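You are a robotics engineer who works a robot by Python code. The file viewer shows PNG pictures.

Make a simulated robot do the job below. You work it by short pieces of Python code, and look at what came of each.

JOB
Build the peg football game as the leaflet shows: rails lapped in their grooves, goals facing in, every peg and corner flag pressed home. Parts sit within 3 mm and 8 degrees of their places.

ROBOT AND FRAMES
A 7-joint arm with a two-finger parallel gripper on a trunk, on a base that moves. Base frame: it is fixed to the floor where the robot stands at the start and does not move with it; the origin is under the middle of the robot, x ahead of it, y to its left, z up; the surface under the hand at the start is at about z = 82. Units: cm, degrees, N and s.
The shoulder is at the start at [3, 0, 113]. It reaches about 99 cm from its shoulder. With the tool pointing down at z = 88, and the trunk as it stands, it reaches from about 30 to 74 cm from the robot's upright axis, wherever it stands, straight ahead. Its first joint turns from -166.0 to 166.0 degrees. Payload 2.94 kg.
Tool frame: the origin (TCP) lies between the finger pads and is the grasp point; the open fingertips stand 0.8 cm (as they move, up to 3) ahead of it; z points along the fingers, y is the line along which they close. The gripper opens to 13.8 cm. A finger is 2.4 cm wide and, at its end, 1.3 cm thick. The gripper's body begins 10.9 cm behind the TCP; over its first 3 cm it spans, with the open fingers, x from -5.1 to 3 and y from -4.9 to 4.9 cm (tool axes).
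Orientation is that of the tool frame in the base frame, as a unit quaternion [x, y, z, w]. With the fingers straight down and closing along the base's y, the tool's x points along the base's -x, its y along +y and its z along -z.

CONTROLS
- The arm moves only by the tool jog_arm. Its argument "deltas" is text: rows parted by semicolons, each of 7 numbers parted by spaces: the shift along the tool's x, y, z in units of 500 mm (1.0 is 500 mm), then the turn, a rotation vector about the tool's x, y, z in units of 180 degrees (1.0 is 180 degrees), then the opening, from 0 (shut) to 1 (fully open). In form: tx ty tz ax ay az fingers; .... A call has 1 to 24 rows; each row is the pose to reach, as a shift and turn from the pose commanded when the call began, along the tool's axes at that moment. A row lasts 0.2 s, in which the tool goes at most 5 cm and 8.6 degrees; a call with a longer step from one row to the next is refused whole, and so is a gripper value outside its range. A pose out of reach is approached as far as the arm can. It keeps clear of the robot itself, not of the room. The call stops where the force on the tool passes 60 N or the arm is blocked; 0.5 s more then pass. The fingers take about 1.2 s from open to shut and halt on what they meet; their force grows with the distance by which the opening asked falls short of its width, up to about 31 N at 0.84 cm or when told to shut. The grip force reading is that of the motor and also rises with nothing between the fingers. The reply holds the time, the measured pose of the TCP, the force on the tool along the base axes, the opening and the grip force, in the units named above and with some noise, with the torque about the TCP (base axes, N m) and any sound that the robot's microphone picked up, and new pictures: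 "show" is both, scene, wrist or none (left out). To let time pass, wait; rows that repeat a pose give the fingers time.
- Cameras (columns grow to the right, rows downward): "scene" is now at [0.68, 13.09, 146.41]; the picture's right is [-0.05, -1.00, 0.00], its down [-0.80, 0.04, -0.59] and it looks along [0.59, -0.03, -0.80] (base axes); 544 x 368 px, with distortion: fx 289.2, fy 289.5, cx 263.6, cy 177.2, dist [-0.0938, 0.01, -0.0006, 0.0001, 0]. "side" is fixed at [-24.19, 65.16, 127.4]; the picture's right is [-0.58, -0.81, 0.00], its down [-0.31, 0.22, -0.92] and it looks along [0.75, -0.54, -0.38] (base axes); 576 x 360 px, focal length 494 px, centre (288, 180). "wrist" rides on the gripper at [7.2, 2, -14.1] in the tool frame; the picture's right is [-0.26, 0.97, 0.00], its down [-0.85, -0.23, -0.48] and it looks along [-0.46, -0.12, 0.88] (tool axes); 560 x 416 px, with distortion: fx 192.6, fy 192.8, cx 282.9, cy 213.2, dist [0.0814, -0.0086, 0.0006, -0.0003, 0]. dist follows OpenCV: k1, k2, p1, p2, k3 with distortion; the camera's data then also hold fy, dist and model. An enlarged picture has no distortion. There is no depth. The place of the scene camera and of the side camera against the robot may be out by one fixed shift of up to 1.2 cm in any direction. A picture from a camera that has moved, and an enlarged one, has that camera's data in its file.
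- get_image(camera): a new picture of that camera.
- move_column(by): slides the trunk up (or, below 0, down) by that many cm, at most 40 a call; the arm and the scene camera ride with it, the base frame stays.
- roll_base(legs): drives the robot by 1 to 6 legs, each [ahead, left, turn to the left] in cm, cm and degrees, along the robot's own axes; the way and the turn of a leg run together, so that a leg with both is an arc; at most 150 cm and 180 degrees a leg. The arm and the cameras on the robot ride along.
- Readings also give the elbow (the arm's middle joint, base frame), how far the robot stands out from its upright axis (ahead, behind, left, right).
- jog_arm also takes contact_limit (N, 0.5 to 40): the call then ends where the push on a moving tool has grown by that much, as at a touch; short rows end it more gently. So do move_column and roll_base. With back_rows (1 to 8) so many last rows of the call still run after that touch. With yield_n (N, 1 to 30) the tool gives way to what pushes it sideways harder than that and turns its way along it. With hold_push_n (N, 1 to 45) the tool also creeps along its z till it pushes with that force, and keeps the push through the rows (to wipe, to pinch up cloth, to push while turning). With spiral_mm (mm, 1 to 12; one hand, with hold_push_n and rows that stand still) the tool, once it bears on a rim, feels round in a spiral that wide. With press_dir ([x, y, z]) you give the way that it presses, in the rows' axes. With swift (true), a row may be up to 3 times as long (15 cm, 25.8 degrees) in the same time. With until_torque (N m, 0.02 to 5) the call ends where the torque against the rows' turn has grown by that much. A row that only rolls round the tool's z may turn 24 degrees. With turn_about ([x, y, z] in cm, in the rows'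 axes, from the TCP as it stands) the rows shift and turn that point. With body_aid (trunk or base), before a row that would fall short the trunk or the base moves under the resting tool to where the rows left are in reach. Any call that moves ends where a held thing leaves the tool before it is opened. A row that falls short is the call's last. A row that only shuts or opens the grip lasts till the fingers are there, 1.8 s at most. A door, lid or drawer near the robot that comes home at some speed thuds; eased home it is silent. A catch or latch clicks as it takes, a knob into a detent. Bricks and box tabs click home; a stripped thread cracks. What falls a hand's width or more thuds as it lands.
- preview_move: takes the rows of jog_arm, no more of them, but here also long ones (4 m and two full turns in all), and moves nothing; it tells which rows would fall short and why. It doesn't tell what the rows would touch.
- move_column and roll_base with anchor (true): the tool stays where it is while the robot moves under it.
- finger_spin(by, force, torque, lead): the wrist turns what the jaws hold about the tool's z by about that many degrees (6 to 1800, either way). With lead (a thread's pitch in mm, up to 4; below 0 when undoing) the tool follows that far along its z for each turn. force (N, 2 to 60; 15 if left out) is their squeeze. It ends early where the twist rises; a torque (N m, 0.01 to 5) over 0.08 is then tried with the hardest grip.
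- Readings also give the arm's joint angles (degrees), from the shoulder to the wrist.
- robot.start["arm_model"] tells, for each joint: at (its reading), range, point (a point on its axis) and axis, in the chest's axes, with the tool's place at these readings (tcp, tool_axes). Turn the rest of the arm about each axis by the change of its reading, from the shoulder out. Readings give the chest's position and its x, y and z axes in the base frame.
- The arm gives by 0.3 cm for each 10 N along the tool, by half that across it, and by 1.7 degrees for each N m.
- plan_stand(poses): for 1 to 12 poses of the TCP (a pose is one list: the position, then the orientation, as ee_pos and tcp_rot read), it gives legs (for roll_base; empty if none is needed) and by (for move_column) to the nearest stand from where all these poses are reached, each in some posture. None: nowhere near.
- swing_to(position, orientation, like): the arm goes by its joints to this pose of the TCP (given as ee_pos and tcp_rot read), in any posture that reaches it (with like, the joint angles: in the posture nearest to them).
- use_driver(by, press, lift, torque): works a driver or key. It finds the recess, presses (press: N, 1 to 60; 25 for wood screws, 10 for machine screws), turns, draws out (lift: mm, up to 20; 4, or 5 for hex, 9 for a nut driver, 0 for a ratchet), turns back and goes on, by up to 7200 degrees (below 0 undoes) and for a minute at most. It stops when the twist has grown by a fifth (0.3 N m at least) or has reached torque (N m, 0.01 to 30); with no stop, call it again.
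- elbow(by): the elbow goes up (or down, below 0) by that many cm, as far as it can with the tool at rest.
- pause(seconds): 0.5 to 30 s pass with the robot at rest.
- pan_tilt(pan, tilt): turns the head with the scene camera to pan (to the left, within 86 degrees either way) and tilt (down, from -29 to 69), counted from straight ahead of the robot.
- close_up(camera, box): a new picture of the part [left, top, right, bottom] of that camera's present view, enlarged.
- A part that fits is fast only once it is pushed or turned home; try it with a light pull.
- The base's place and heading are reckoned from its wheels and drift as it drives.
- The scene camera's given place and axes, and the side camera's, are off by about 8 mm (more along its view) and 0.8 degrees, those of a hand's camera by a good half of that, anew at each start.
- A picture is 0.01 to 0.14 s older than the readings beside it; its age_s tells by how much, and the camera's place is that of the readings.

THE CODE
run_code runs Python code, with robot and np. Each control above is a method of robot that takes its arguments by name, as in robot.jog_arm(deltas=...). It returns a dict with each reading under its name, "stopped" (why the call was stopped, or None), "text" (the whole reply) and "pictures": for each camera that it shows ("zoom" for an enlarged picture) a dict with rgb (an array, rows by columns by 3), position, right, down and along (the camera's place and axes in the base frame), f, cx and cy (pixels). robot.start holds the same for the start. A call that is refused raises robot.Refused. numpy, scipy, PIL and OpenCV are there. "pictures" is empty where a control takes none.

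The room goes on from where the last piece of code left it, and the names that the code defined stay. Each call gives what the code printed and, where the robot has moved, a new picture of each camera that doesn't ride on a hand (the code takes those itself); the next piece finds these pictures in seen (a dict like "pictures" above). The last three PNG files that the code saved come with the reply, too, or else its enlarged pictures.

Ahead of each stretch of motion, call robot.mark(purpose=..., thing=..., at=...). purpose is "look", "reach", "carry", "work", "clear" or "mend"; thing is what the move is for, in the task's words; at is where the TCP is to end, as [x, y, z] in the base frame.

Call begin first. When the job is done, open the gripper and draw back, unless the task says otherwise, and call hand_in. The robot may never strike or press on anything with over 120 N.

Request:
begin()

```text
The code runs in /workdir/runs/start0.
t: 0.0
ee_pos: [41.86, 11.08, 113.19]
tcp_rot: [0.0, 1.0, 0.001, 0.0]
wrist_force: [0.3, 0.3, 0.6]
moment: [-0.01, -0.01, 0.0]
finger_gap: 13.78
gripper_force: 0.0
joint angles: [-23.7, 4.4, -8.3, 104.8, 0.7, 70.8, 15.2]
elbow: [8.92, 2.0, 148.91]
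trunk travel left (down, up): [-35.0, 10.4]
robot x, y, heading: [0.06, 0.18, -0.1]
stands out: [46.9, 28.3, 28.3, 28.3]
chest position: [-0.04, 0.06, 113.01]
chest axes: [[1.0, 0.0, 0.0], [0.0, 1.0, 0.0], [0.0, 0.0, 1.0]]
head pan, tilt: [-2.7, 53.6]
at 0 s; pictures: scene, side
```

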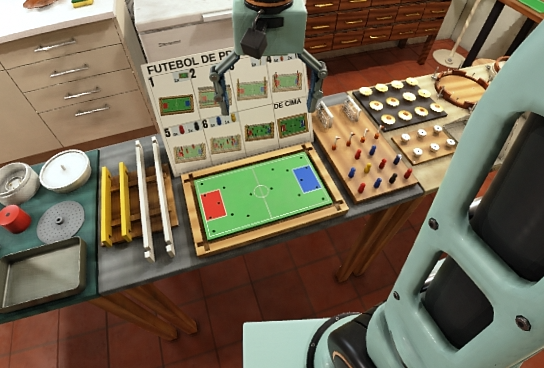

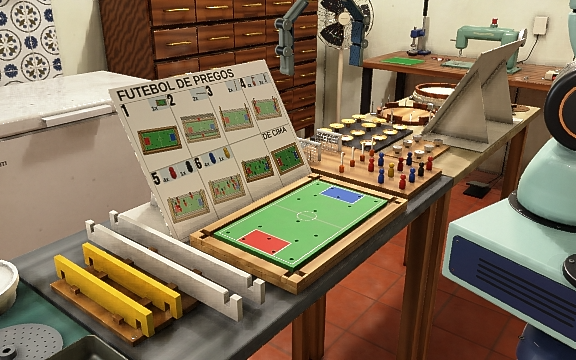

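```python
from PIL import Image
import os
print(robot.start.keys())
print(robot.start.get('arm_model'))
for k,v in robot.start['pictures'].items():
    print(k,{a:b for a,b in v.items() if a!='rgb'})
r=robot.close_up(camera='side',box=[100,50,320,240])
print(r['text'])
r=robot.close_up(camera='scene',box=[135,40,325,185])
r=robot.get_image(camera='wrist')
print(r['pictures'].keys())
```

```text
dict_keys(['stopped', 'text', 't', 'ee_pos', 'tcp_rot', 'wrist_force', 'moment', 'finger_gap', 'gripper_force', 'joint angles', 'elbow', 'trunk travel left (down, up)', 'robot x, y, heading', 'stands out', 'chest position', 'chest axes', 'head pan, tilt', 'pictures', 'arm_model'])
{'at': [-23.71, 4.44, -8.27, 104.8, 0.65, 70.78, 15.22], 'range': [[-164.0, 164.0], [-84.0, 118.0], [-147.0, 147.0], [2.0, 147.0], [-164.0, 164.0], [-115.0, 115.0], [-172.0, 172.0]], 'point': [[3.0, 0.0, -14.0], [3.0, 0.0, 0.0], [3.77, 0.34, 10.77], [8.84, 2.03, 35.63], [20.12, 5.14, 35.18], [41.81, 11.05, 27.36], [41.81, 11.05, 20.36]], 'axis': [[0.0, 0.0, -1.0], [-0.4021, 0.9156, 0.0], [0.0709, 0.0311, 0.997], [-0.2665, 0.9638, -0.0111], [0.9112, 0.2482, -0.3287], [-0.2629, 0.9648, -0.0004], [0.0006, -0.0002, -1.0]], 'slides': [False, False, False, False, False, False, False], 'tcp': [41.83, 11.04, 0.16], 'tool_axes': [[-1.0, -0.0003, -0.0006], [-0.0003, 1.0, -0.0002], [0.0006, -0.0002, -1.0]]}
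scene {'position': array([  0.68,  13.09, 146.41]), 'right': array([-0.0467, -0.9989,  0.    ]), 'down': array([-0.8038,  0.0376, -0.5937]), 'along': array([ 0.5931, -0.0277, -0.8047]), 'f': 289.2, 'cx': 263.6, 'cy': 177.2, 'fy': 289.5, 'dist': array([-0.0938,  0.01  , -0.0006,  0.0001,  0.    ]), 'model': 'radial', 'age_s': 0.037}
wrist {'position': array([ 34.61,  13.15, 127.16]), 'right': array([ 0.2618,  0.9652, -0.0016]), 'down': array([ 0.8488, -0.2294,  0.4762]), 'along': array([ 0.4592, -0.126 , -0.8794]), 'f': 192.6, 'cx': 282.9, 'cy': 213.2, 'fy': 192.8, 'dist': array([ 0.0814, -0.0086,  0.0006, -0.0003,  0.    ]), 'model': 'radial', 'age_s': 0.048}
side {'position': array([-24.19,  65.16, 127.4 ]), 'right': array([-0.5818, -0.8133,  0.    ]), 'down': array([-0.3111,  0.2225, -0.924 ]), 'along': array([ 0.7515, -0.5375, -0.3825]), 'f': 494.5, 'cx': 288.0, 'cy': 180.0, 'age_s': 0.028}
1.89 times; it has an f, cx and cy of its own
dict_keys(['wrist'])
at 0 s; pictures: 002_zoom.png, 003_zoom.png
```

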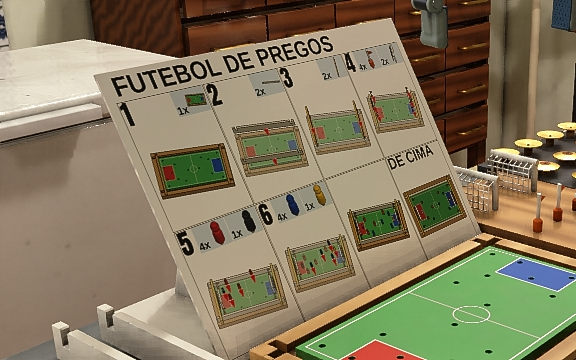

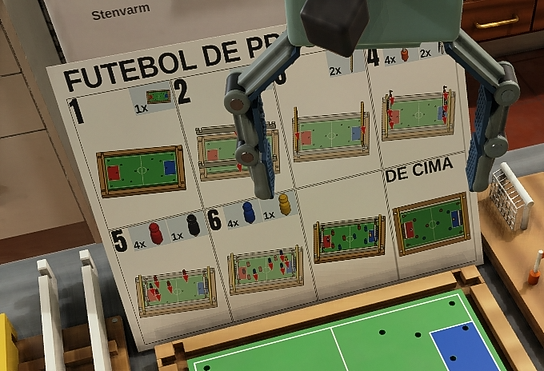

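```python
import cv2
def zoom(cam,box,name=None,scale=1):
    r=robot.close_up(camera=cam,box=list(box))
    p=r['pictures']['zoom']
    if name:
        im=Image.fromarray(p['rgb'])
        if scale!=1: im=im.resize((int(im.width*scale),int(im.height*scale)),Image.LANCZOS)
        im.save(name)
    return p
def sheet(ps,name,cols=2,scale=1):
    ims=[Image.fromarray(p['rgb'] if isinstance(p,dict) else p) for p in ps]
    ims=[i.resize((int(i.width*scale),int(i.height*scale)),Image.LANCZOS) for i in ims]
    w=max(i.width for i in ims);h=max(i.height for i in ims)
    rows=(len(ims)+cols-1)//cols
    S=Image.new('RGB',(w*cols,h*rows))
    for k,i in enumerate(ims): S.paste(i,((k%cols)*w,(k//cols)*h))
    S.save(name)
a=[zoom('scene',b) for b in ([150,62,210,112],[190,60,250,110],[225,52,285,102],[255,48,315,98])]
sheet(a,'a.png',2,1.5)
a=[zoom('scene',b) for b in ([160,120,220,170],[195,112,255,162],[232,105,292,155],[258,95,318,145])]
sheet(a,'b.png',2,1.5)
w=robot.get_image(camera='wrist')['pictures']['wrist']
sheet([w],'c.png',1,2)
```

```text
at 0 s; pictures: a.png, b.png, c.png
```

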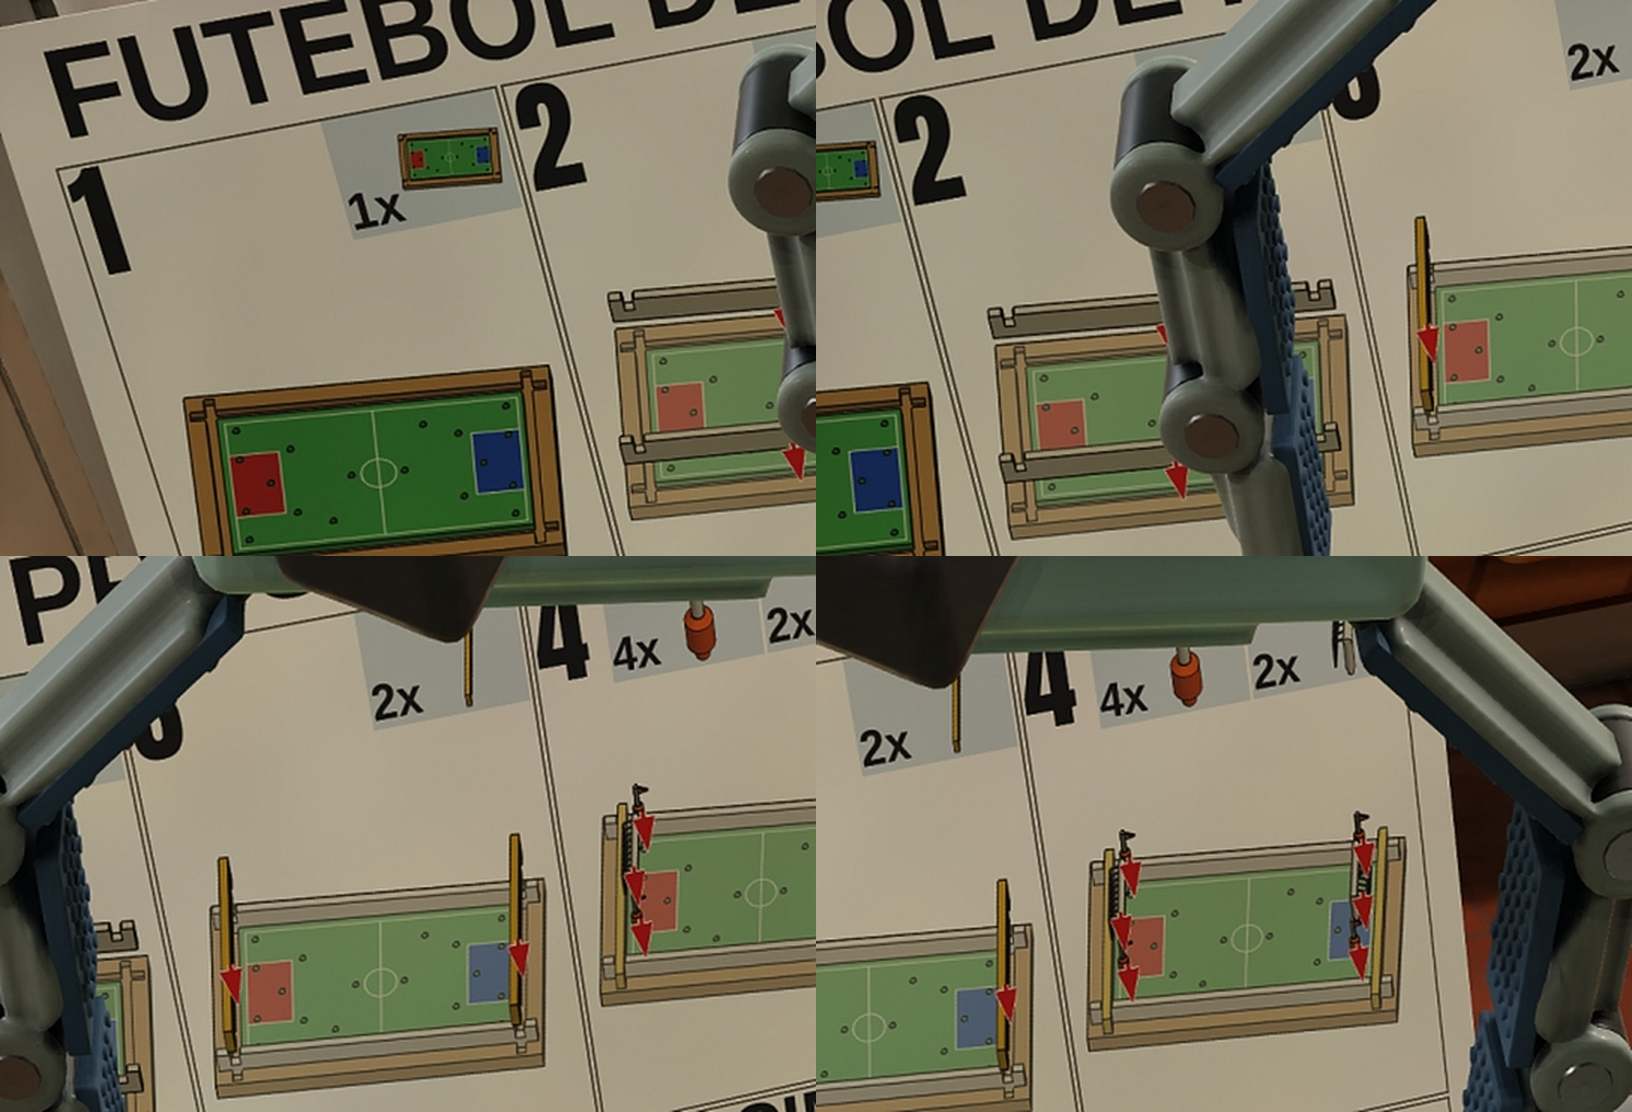

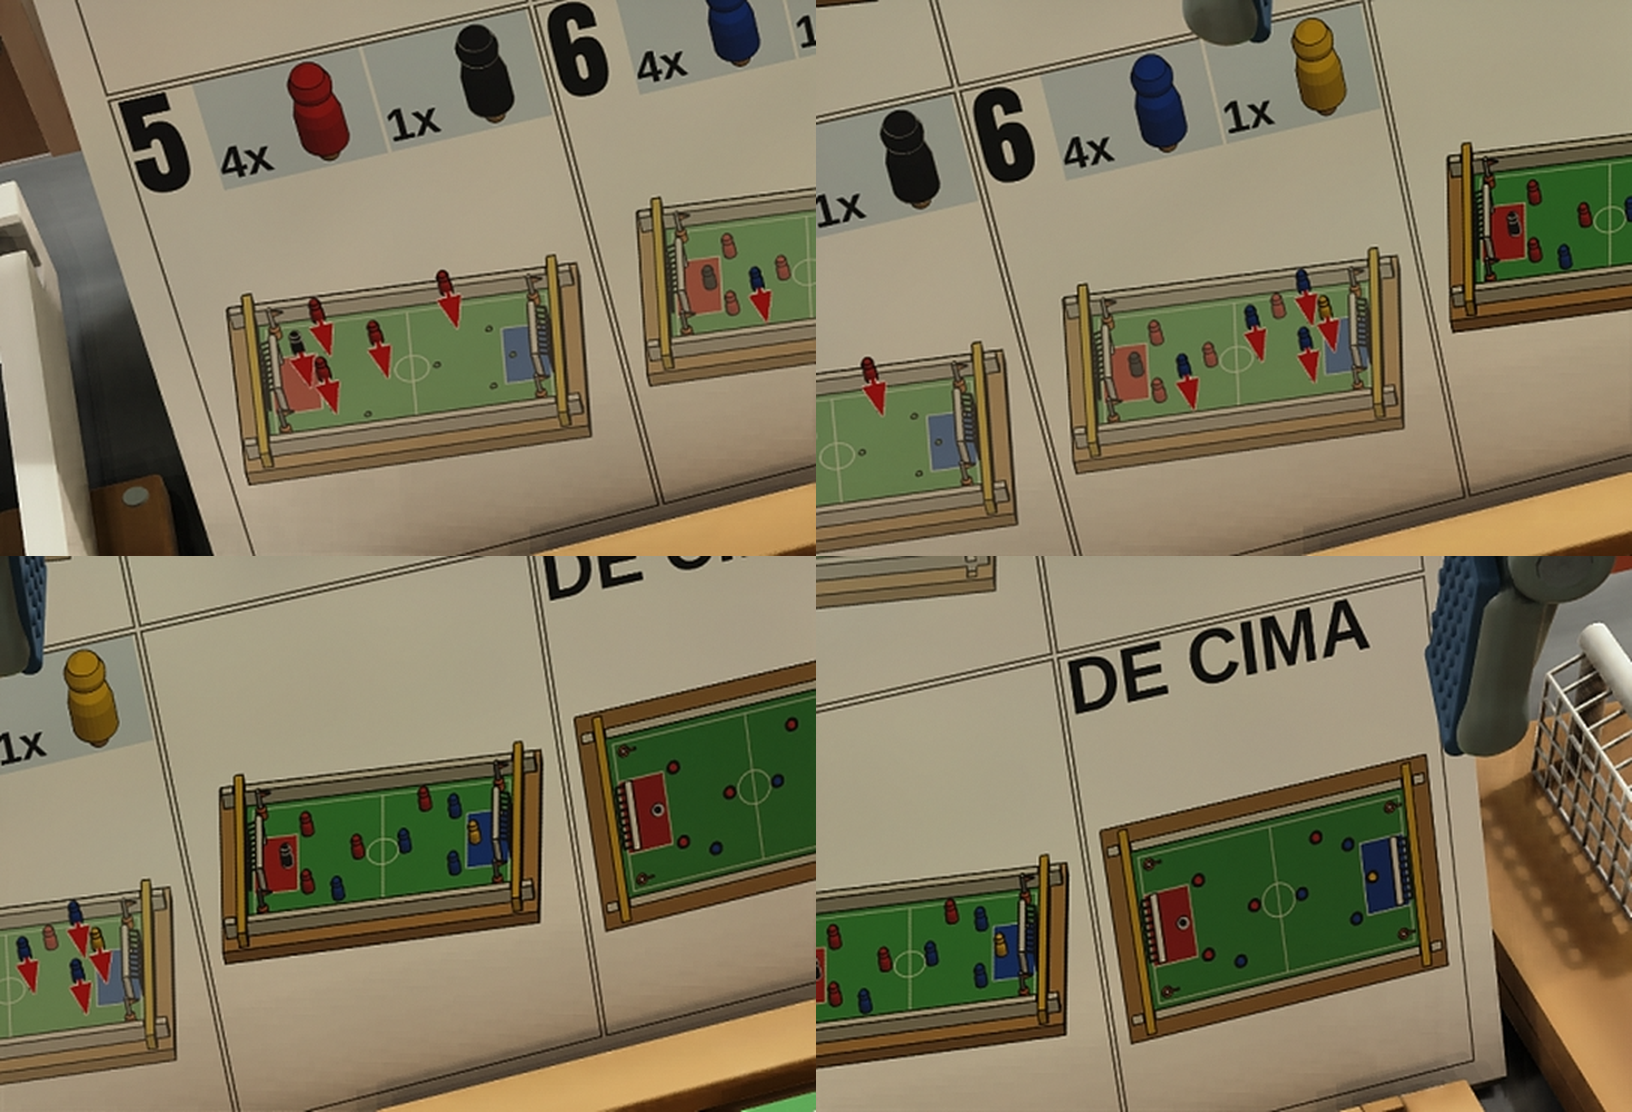

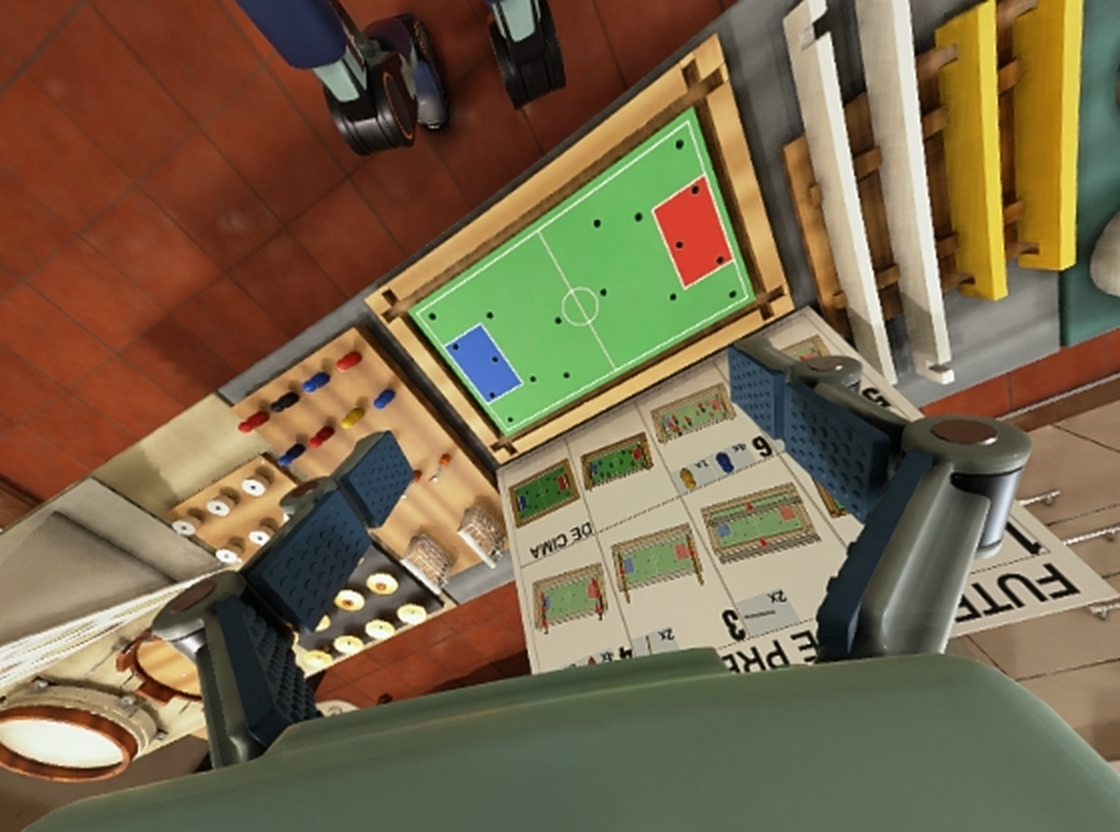

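```python
a=[zoom('scene',b) for b in ([305,85,385,145],[330,130,420,205],[90,125,190,205],[90,195,190,270])]
sheet(a,'a.png',2,1.5)
a=[zoom('side',b) for b in ([285,125,381,185],[345,140,441,200],[40,200,200,300],[110,245,270,345])]
sheet(a,'b.png',2,1.5)
a=[zoom('scene',b) for b in ([175,160,265,220],[265,135,355,195],[180,200,270,260],[270,175,360,235])]
sheet(a,'c.png',2,1.5)
```

```text
at 0 s; pictures: a.png, b.png, c.png
```

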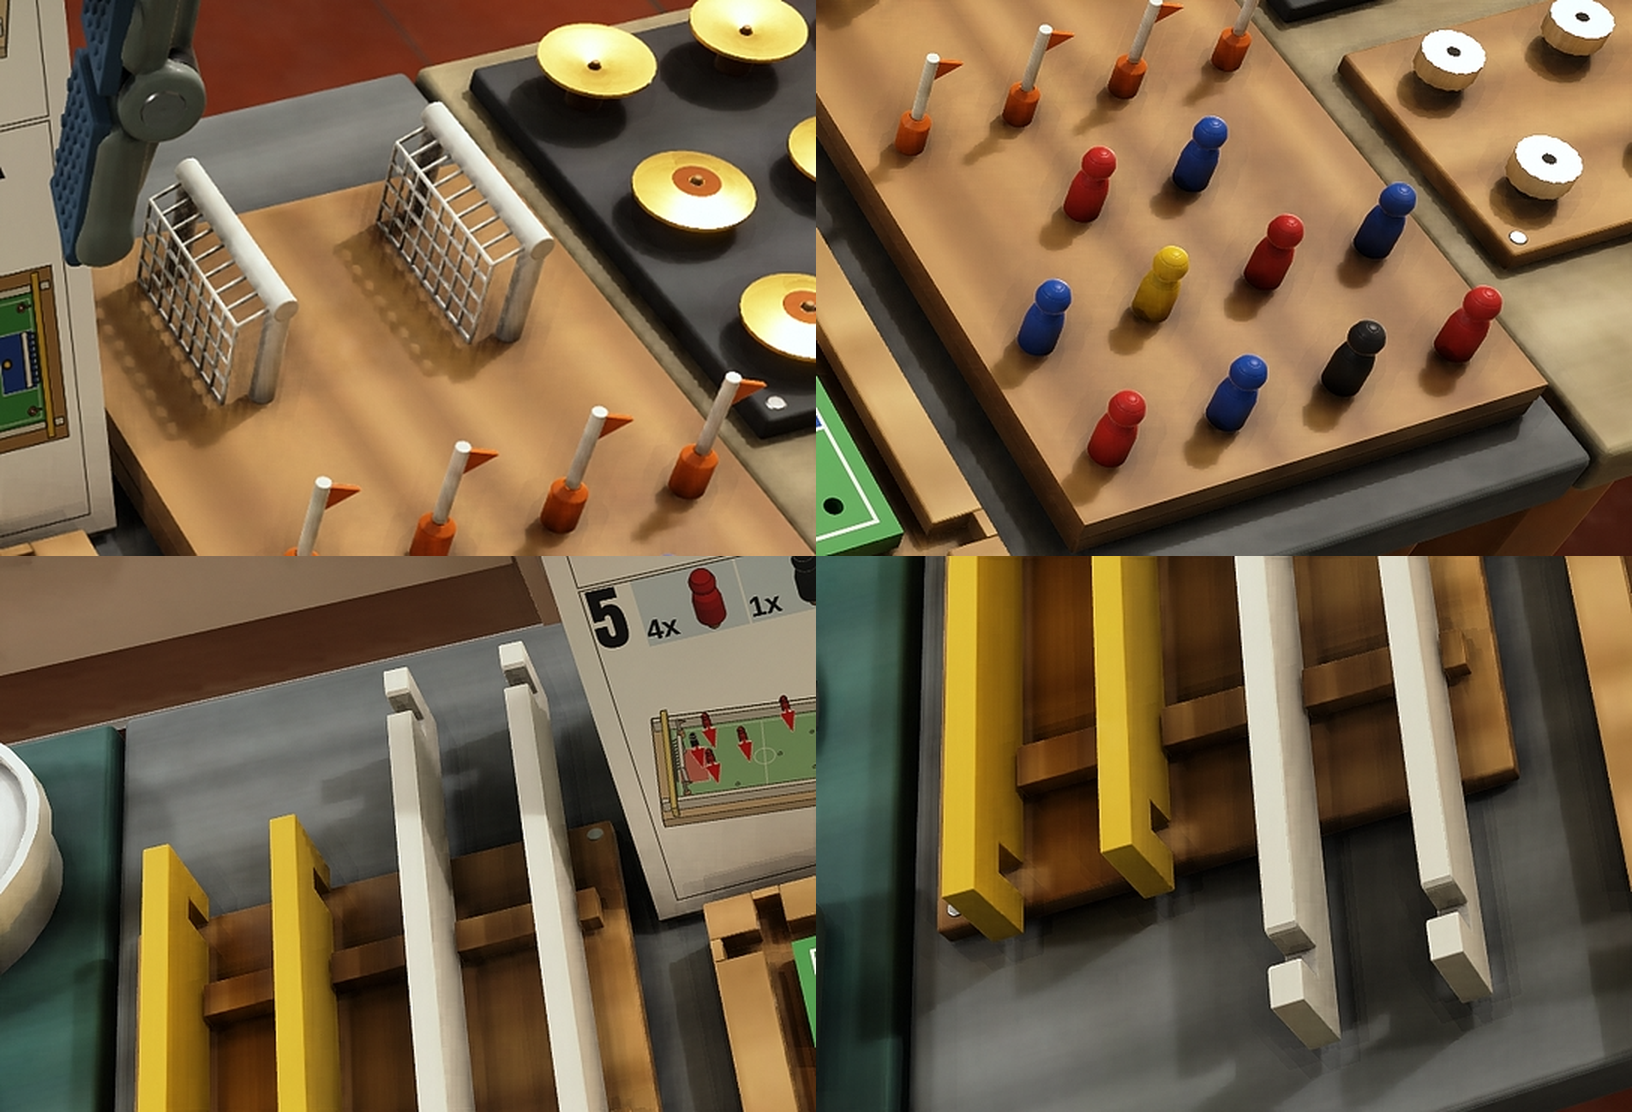

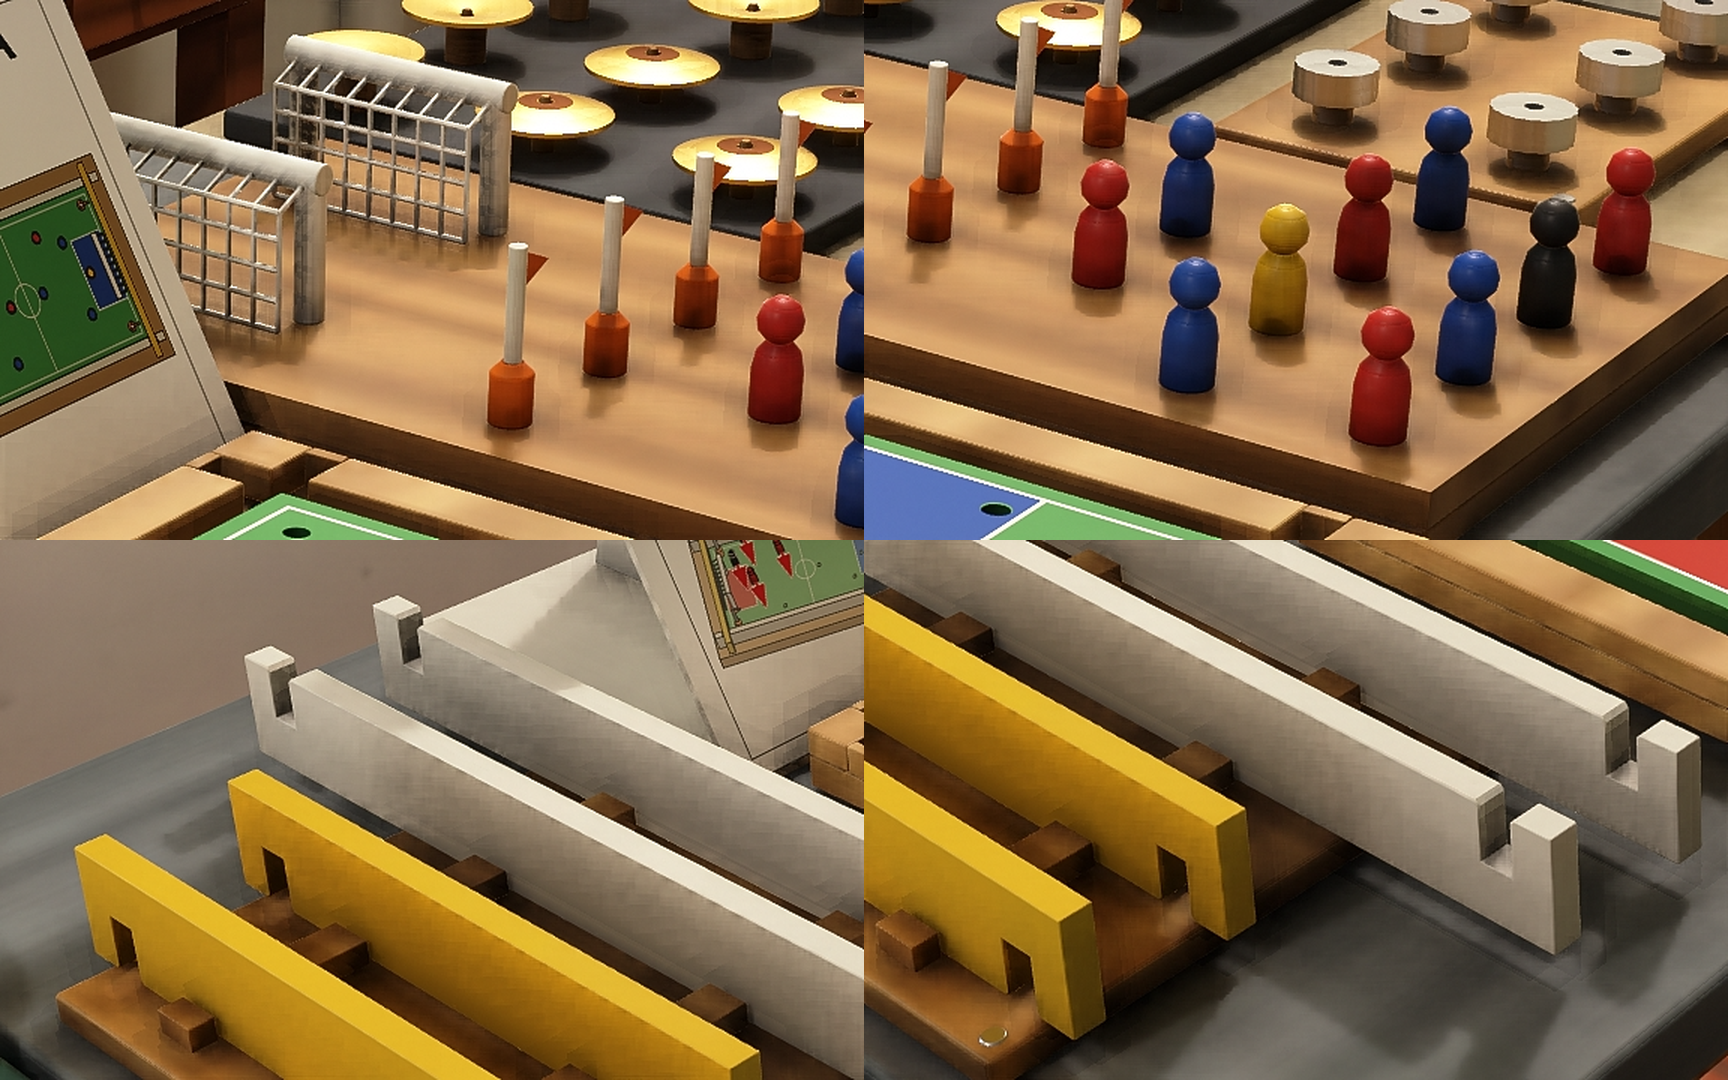

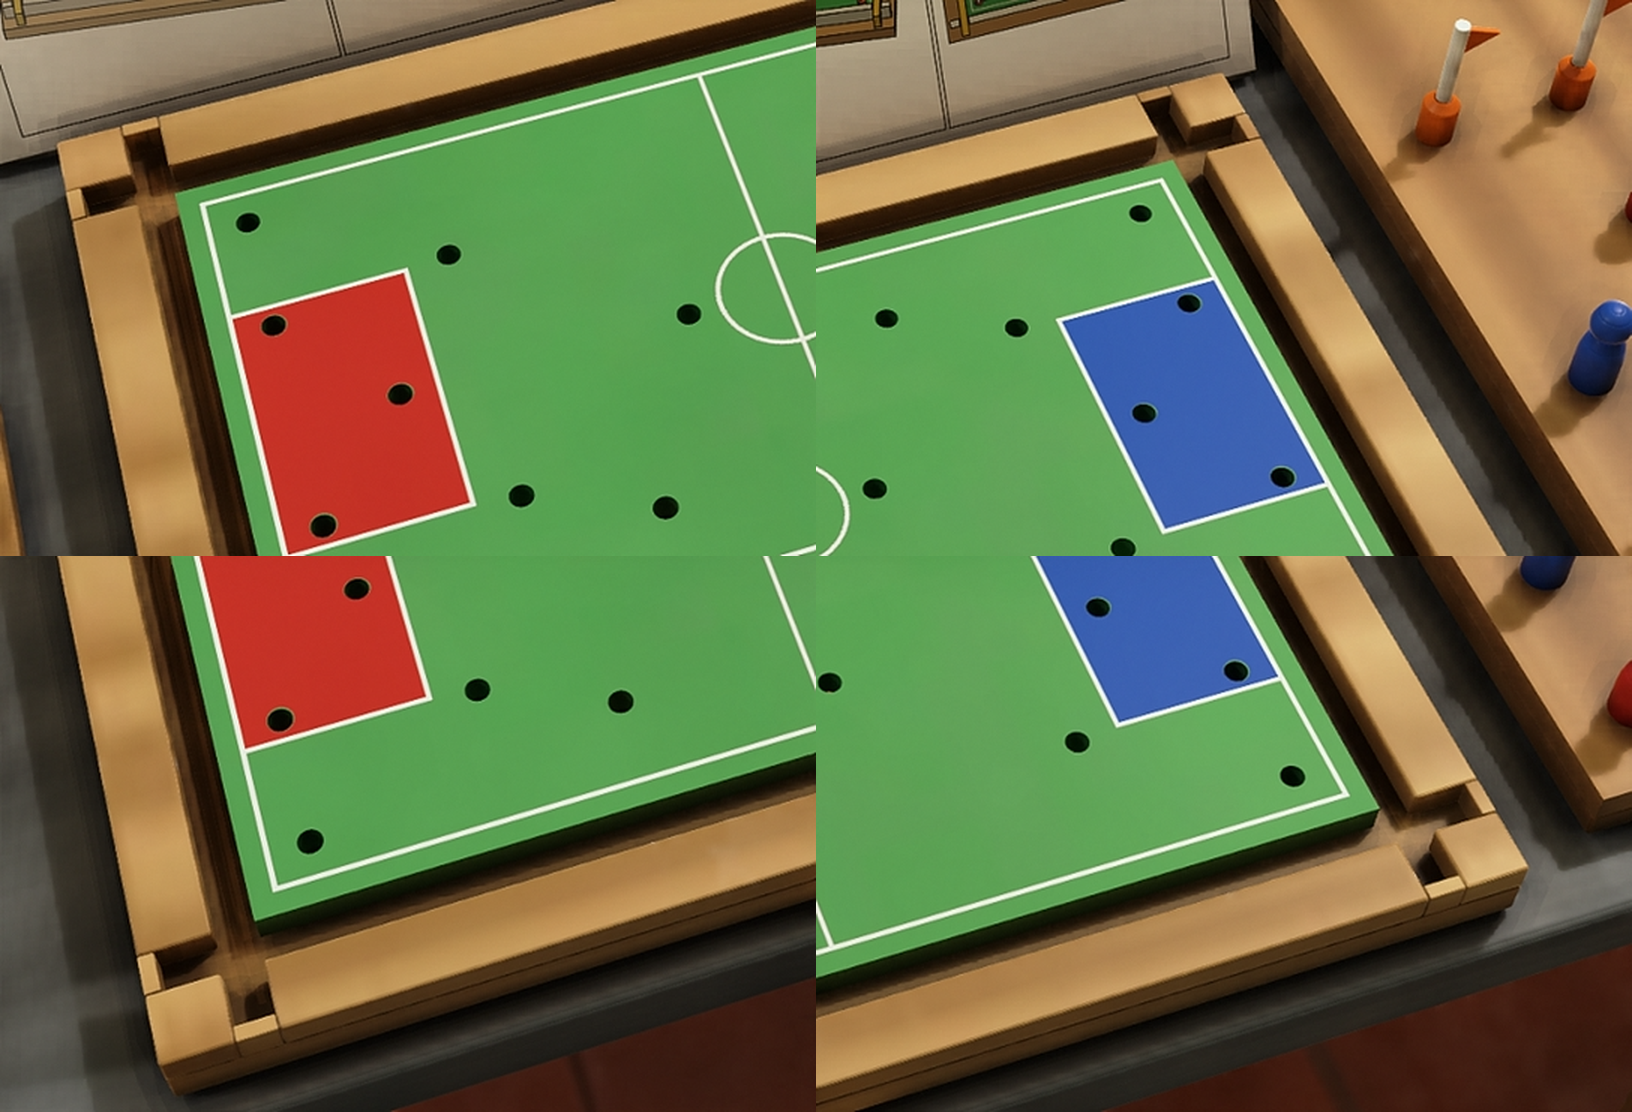

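```python
from scipy.spatial.transform import Rotation as Rot
from scipy.optimize import least_squares
import pickle, time
for cam,b in [('scene',[175,160,265,220]),('side',[200,200,296,260]),('wrist',[300,40,393,110])]:
    r=robot.close_up(camera=cam,box=b)
    print(r['text']); print({k:v for k,v in r.items() if k not in('pictures','text')})
    p=r['pictures']['zoom']
    print(p['rgb'].shape,{a:b for a,b in p.items() if a!='rgb'})
r=robot.get_image(camera='wrist'); print({k:v for k,v in r.items() if k not in('pictures','text')}); print({a:b for a,b in r['pictures']['wrist'].items() if a!='rgb'})
print(robot.start['ee_pos'],robot.start['tcp_rot'])
print([m for m in dir(robot) if not m.startswith('_')])
```

```text
5.98 times; it has an f, cx and cy of its own
{'stopped': None, '5.98 times; it has an f, cx and cy of its own': ''}
(371, 544, 3) {'position': array([  0.68,  13.09, 146.41]), 'right': array([-0.0467, -0.9989,  0.    ]), 'down': array([-0.8038,  0.0376, -0.5937]), 'along': array([ 0.5931, -0.0277, -0.8047]), 'f': 1729.0, 'cx': 535.8, 'cy': 108.0, 'age_s': 0.037}
6.00 times; it has an f, cx and cy of its own
{'stopped': None, '6.00 times; it has an f, cx and cy of its own': ''}
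(360, 576, 3) {'position': array([-24.19,  65.16, 127.4 ]), 'right': array([-0.5818, -0.8133,  0.    ]), 'down': array([-0.3111,  0.2225, -0.924 ]), 'along': array([ 0.7515, -0.5375, -0.3825]), 'f': 2967.3, 'cx': 528.0, 'cy': -120.0, 'age_s': 0.028}
6.26 times; it has an f, cx and cy of its own
{'stopped': None, '6.26 times; it has an f, cx and cy of its own': ''}
(414, 560, 3) {'position': array([ 34.61,  13.15, 127.16]), 'right': array([ 0.2618,  0.9652, -0.0016]), 'down': array([ 0.8488, -0.2294,  0.4762]), 'along': array([ 0.4592, -0.126 , -0.8794]), 'f': 1206.2, 'cx': -101.8, 'cy': 1030.9, 'age_s': 0.048}
{'stopped': None, 'taken': ''}
{'position': array([ 34.61,  13.15, 127.16]), 'right': array([ 0.2618,  0.9652, -0.0016]), 'down': array([ 0.8488, -0.2294,  0.4762]), 'along': array([ 0.4592, -0.126 , -0.8794]), 'f': 192.6, 'cx': 282.9, 'cy': 213.2, 'fy': 192.8, 'dist': array([ 0.0814, -0.0086,  0.0006, -0.0003,  0.    ]), 'model': 'radial', 'age_s': 0.048}
[41.86, 11.08, 113.19] [0.0, 1.0, 0.001, 0.0]
['Refused', 'start']
at 0 s; pictures: 026_zoom.png, 027_zoom.png, 028_zoom.png
```

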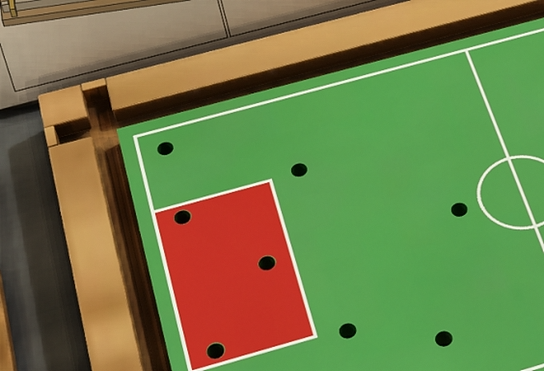

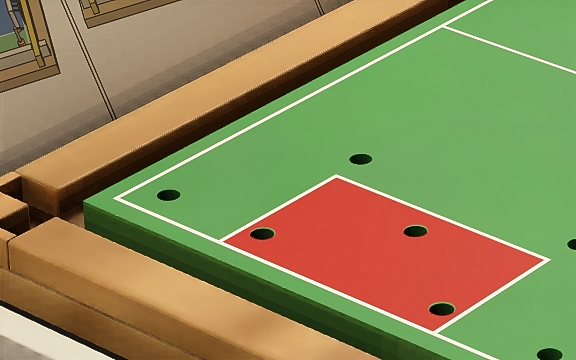

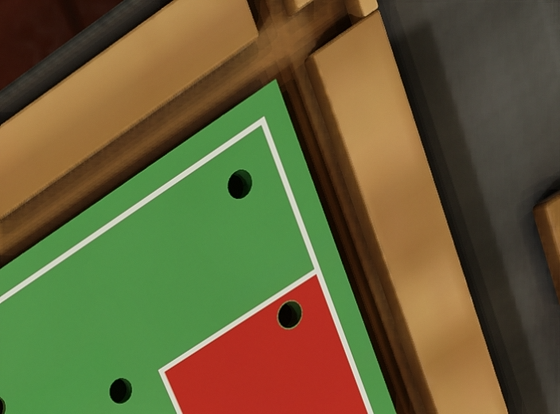

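```python
SZ={'scene':(544,368),'side':(576,360),'wrist':(560,416)}
def axes(p): return np.array([p['right'],p['down'],p['along']],float)  # rows
def orth(A):
    U,S,Vt=np.linalg.svd(A); return U@Vt
def mosaic(cam,box,mag=6):
    W,H=SZ[cam]; tw,th=W/mag,H/mag
    l,t,r_,b=box
    nx=int(np.ceil(max(r_-l-tw,0)/(tw*0.8)))+1; ny=int(np.ceil(max(b-t-th,0)/(th*0.8)))+1
    xs=np.linspace(l,max(l,r_-tw),nx); ys=np.linspace(t,max(t,b-th),ny)
    tiles=[]
    for y in ys:
        for x in xs:
            x=min(x,W-tw); y=min(y,H-th)
            tiles.append(robot.close_up(camera=cam,box=[int(round(x)),int(round(y)),int(round(x+tw)),int(round(y+th))])['pictures']['zoom'])
    F=float(np.median([q['f'] for q in tiles]))
    ext=np.array([[(0-q['cx'])/q['f'],(0-q['cy'])/q['f'],(q['rgb'].shape[1]-q['cx'])/q['f'],(q['rgb'].shape[0]-q['cy'])/q['f']] for q in tiles])
    x0,y0=ext[:,0].min(),ext[:,1].min(); x1,y1=ext[:,2].max(),ext[:,3].max()
    Wm,Hm=int((x1-x0)*F),int((y1-y0)*F); cx,cy=-x0*F,-y0*F
    acc=np.zeros((Hm,Wm,3),np.float32); wt=np.zeros((Hm,Wm),np.float32)
    for q in tiles:
        s=F/q['f']; h,w=q['rgb'].shape[:2]
        M=np.array([[s,0,cx+s*(0.5-q['cx'])-0.5],[0,s,cy+s*(0.5-q['cy'])-0.5]])
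        ww=np.minimum(np.minimum(np.arange(w),np.arange(w)[::-1])[None,:],np.minimum(np.arange(h),np.arange(h)[::-1])[:,None]).astype(np.float32)**2+1e-3
        a=cv2.warpAffine(q['rgb'].astype(np.float32),M,(Wm,Hm),flags=cv2.INTER_CUBIC,borderMode=cv2.BORDER_REPLICATE); wv=cv2.warpAffine(ww,M,(Wm,Hm))
        acc+=a*wv[...,None]; wt+=wv
    img=np.clip(acc/np.maximum(wt,1e-6)[...,None],0,255).astype(np.uint8)
    q=tiles[0]
    for f in os.listdir('.'):
        if f.endswith('_zoom.png'):
            try: os.remove(f)
            except Exception: pass
    return dict(rgb=img,position=np.mean([t['position'] for t in tiles],0),right=q['right'],down=q['down'],along=q['along'],f=F,cx=cx,cy=cy,cam=cam)
def save(p,name,scale=1,box=None):
    im=p['rgb'] if isinstance(p,dict) else p
    if box is not None: im=im[box[1]:box[3],box[0]:box[2]]
    im=Image.fromarray(np.ascontiguousarray(im))
    if scale!=1: im=im.resize((int(im.width*scale),int(im.height*scale)),Image.LANCZOS)
    im.save(name)
t0=time.time()
M0={}
M0['scene']=mosaic('scene',[85,80,430,275])
M0['side']=mosaic('side',[40,125,450,345])
M0['wrist']=mosaic('wrist',[105,0,550,305])
print(time.time()-t0,{k:(v['rgb'].shape,v['f'],v['cx'],v['cy']) for k,v in M0.items()})
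save(M0['scene'],'a.png',0.8);save(M0['side'],'b.png',0.7);save(M0['wrist'],'c.png',0.65)
```

```text
87.89085412025452 {'scene': ((1212, 2120, 3), 1695.65, np.float64(1100.953377270434), np.float64(603.9257465977822)), 'side': ((1320, 2460, 3), 2967.3, np.float64(1488.0), np.float64(330.0)), 'wrist': ((1777, 2573, 3), 1182.6, np.float64(1054.3760349704294), np.float64(1222.0721083939193))}
at 0 s; pictures: a.png, b.png, c.png
```

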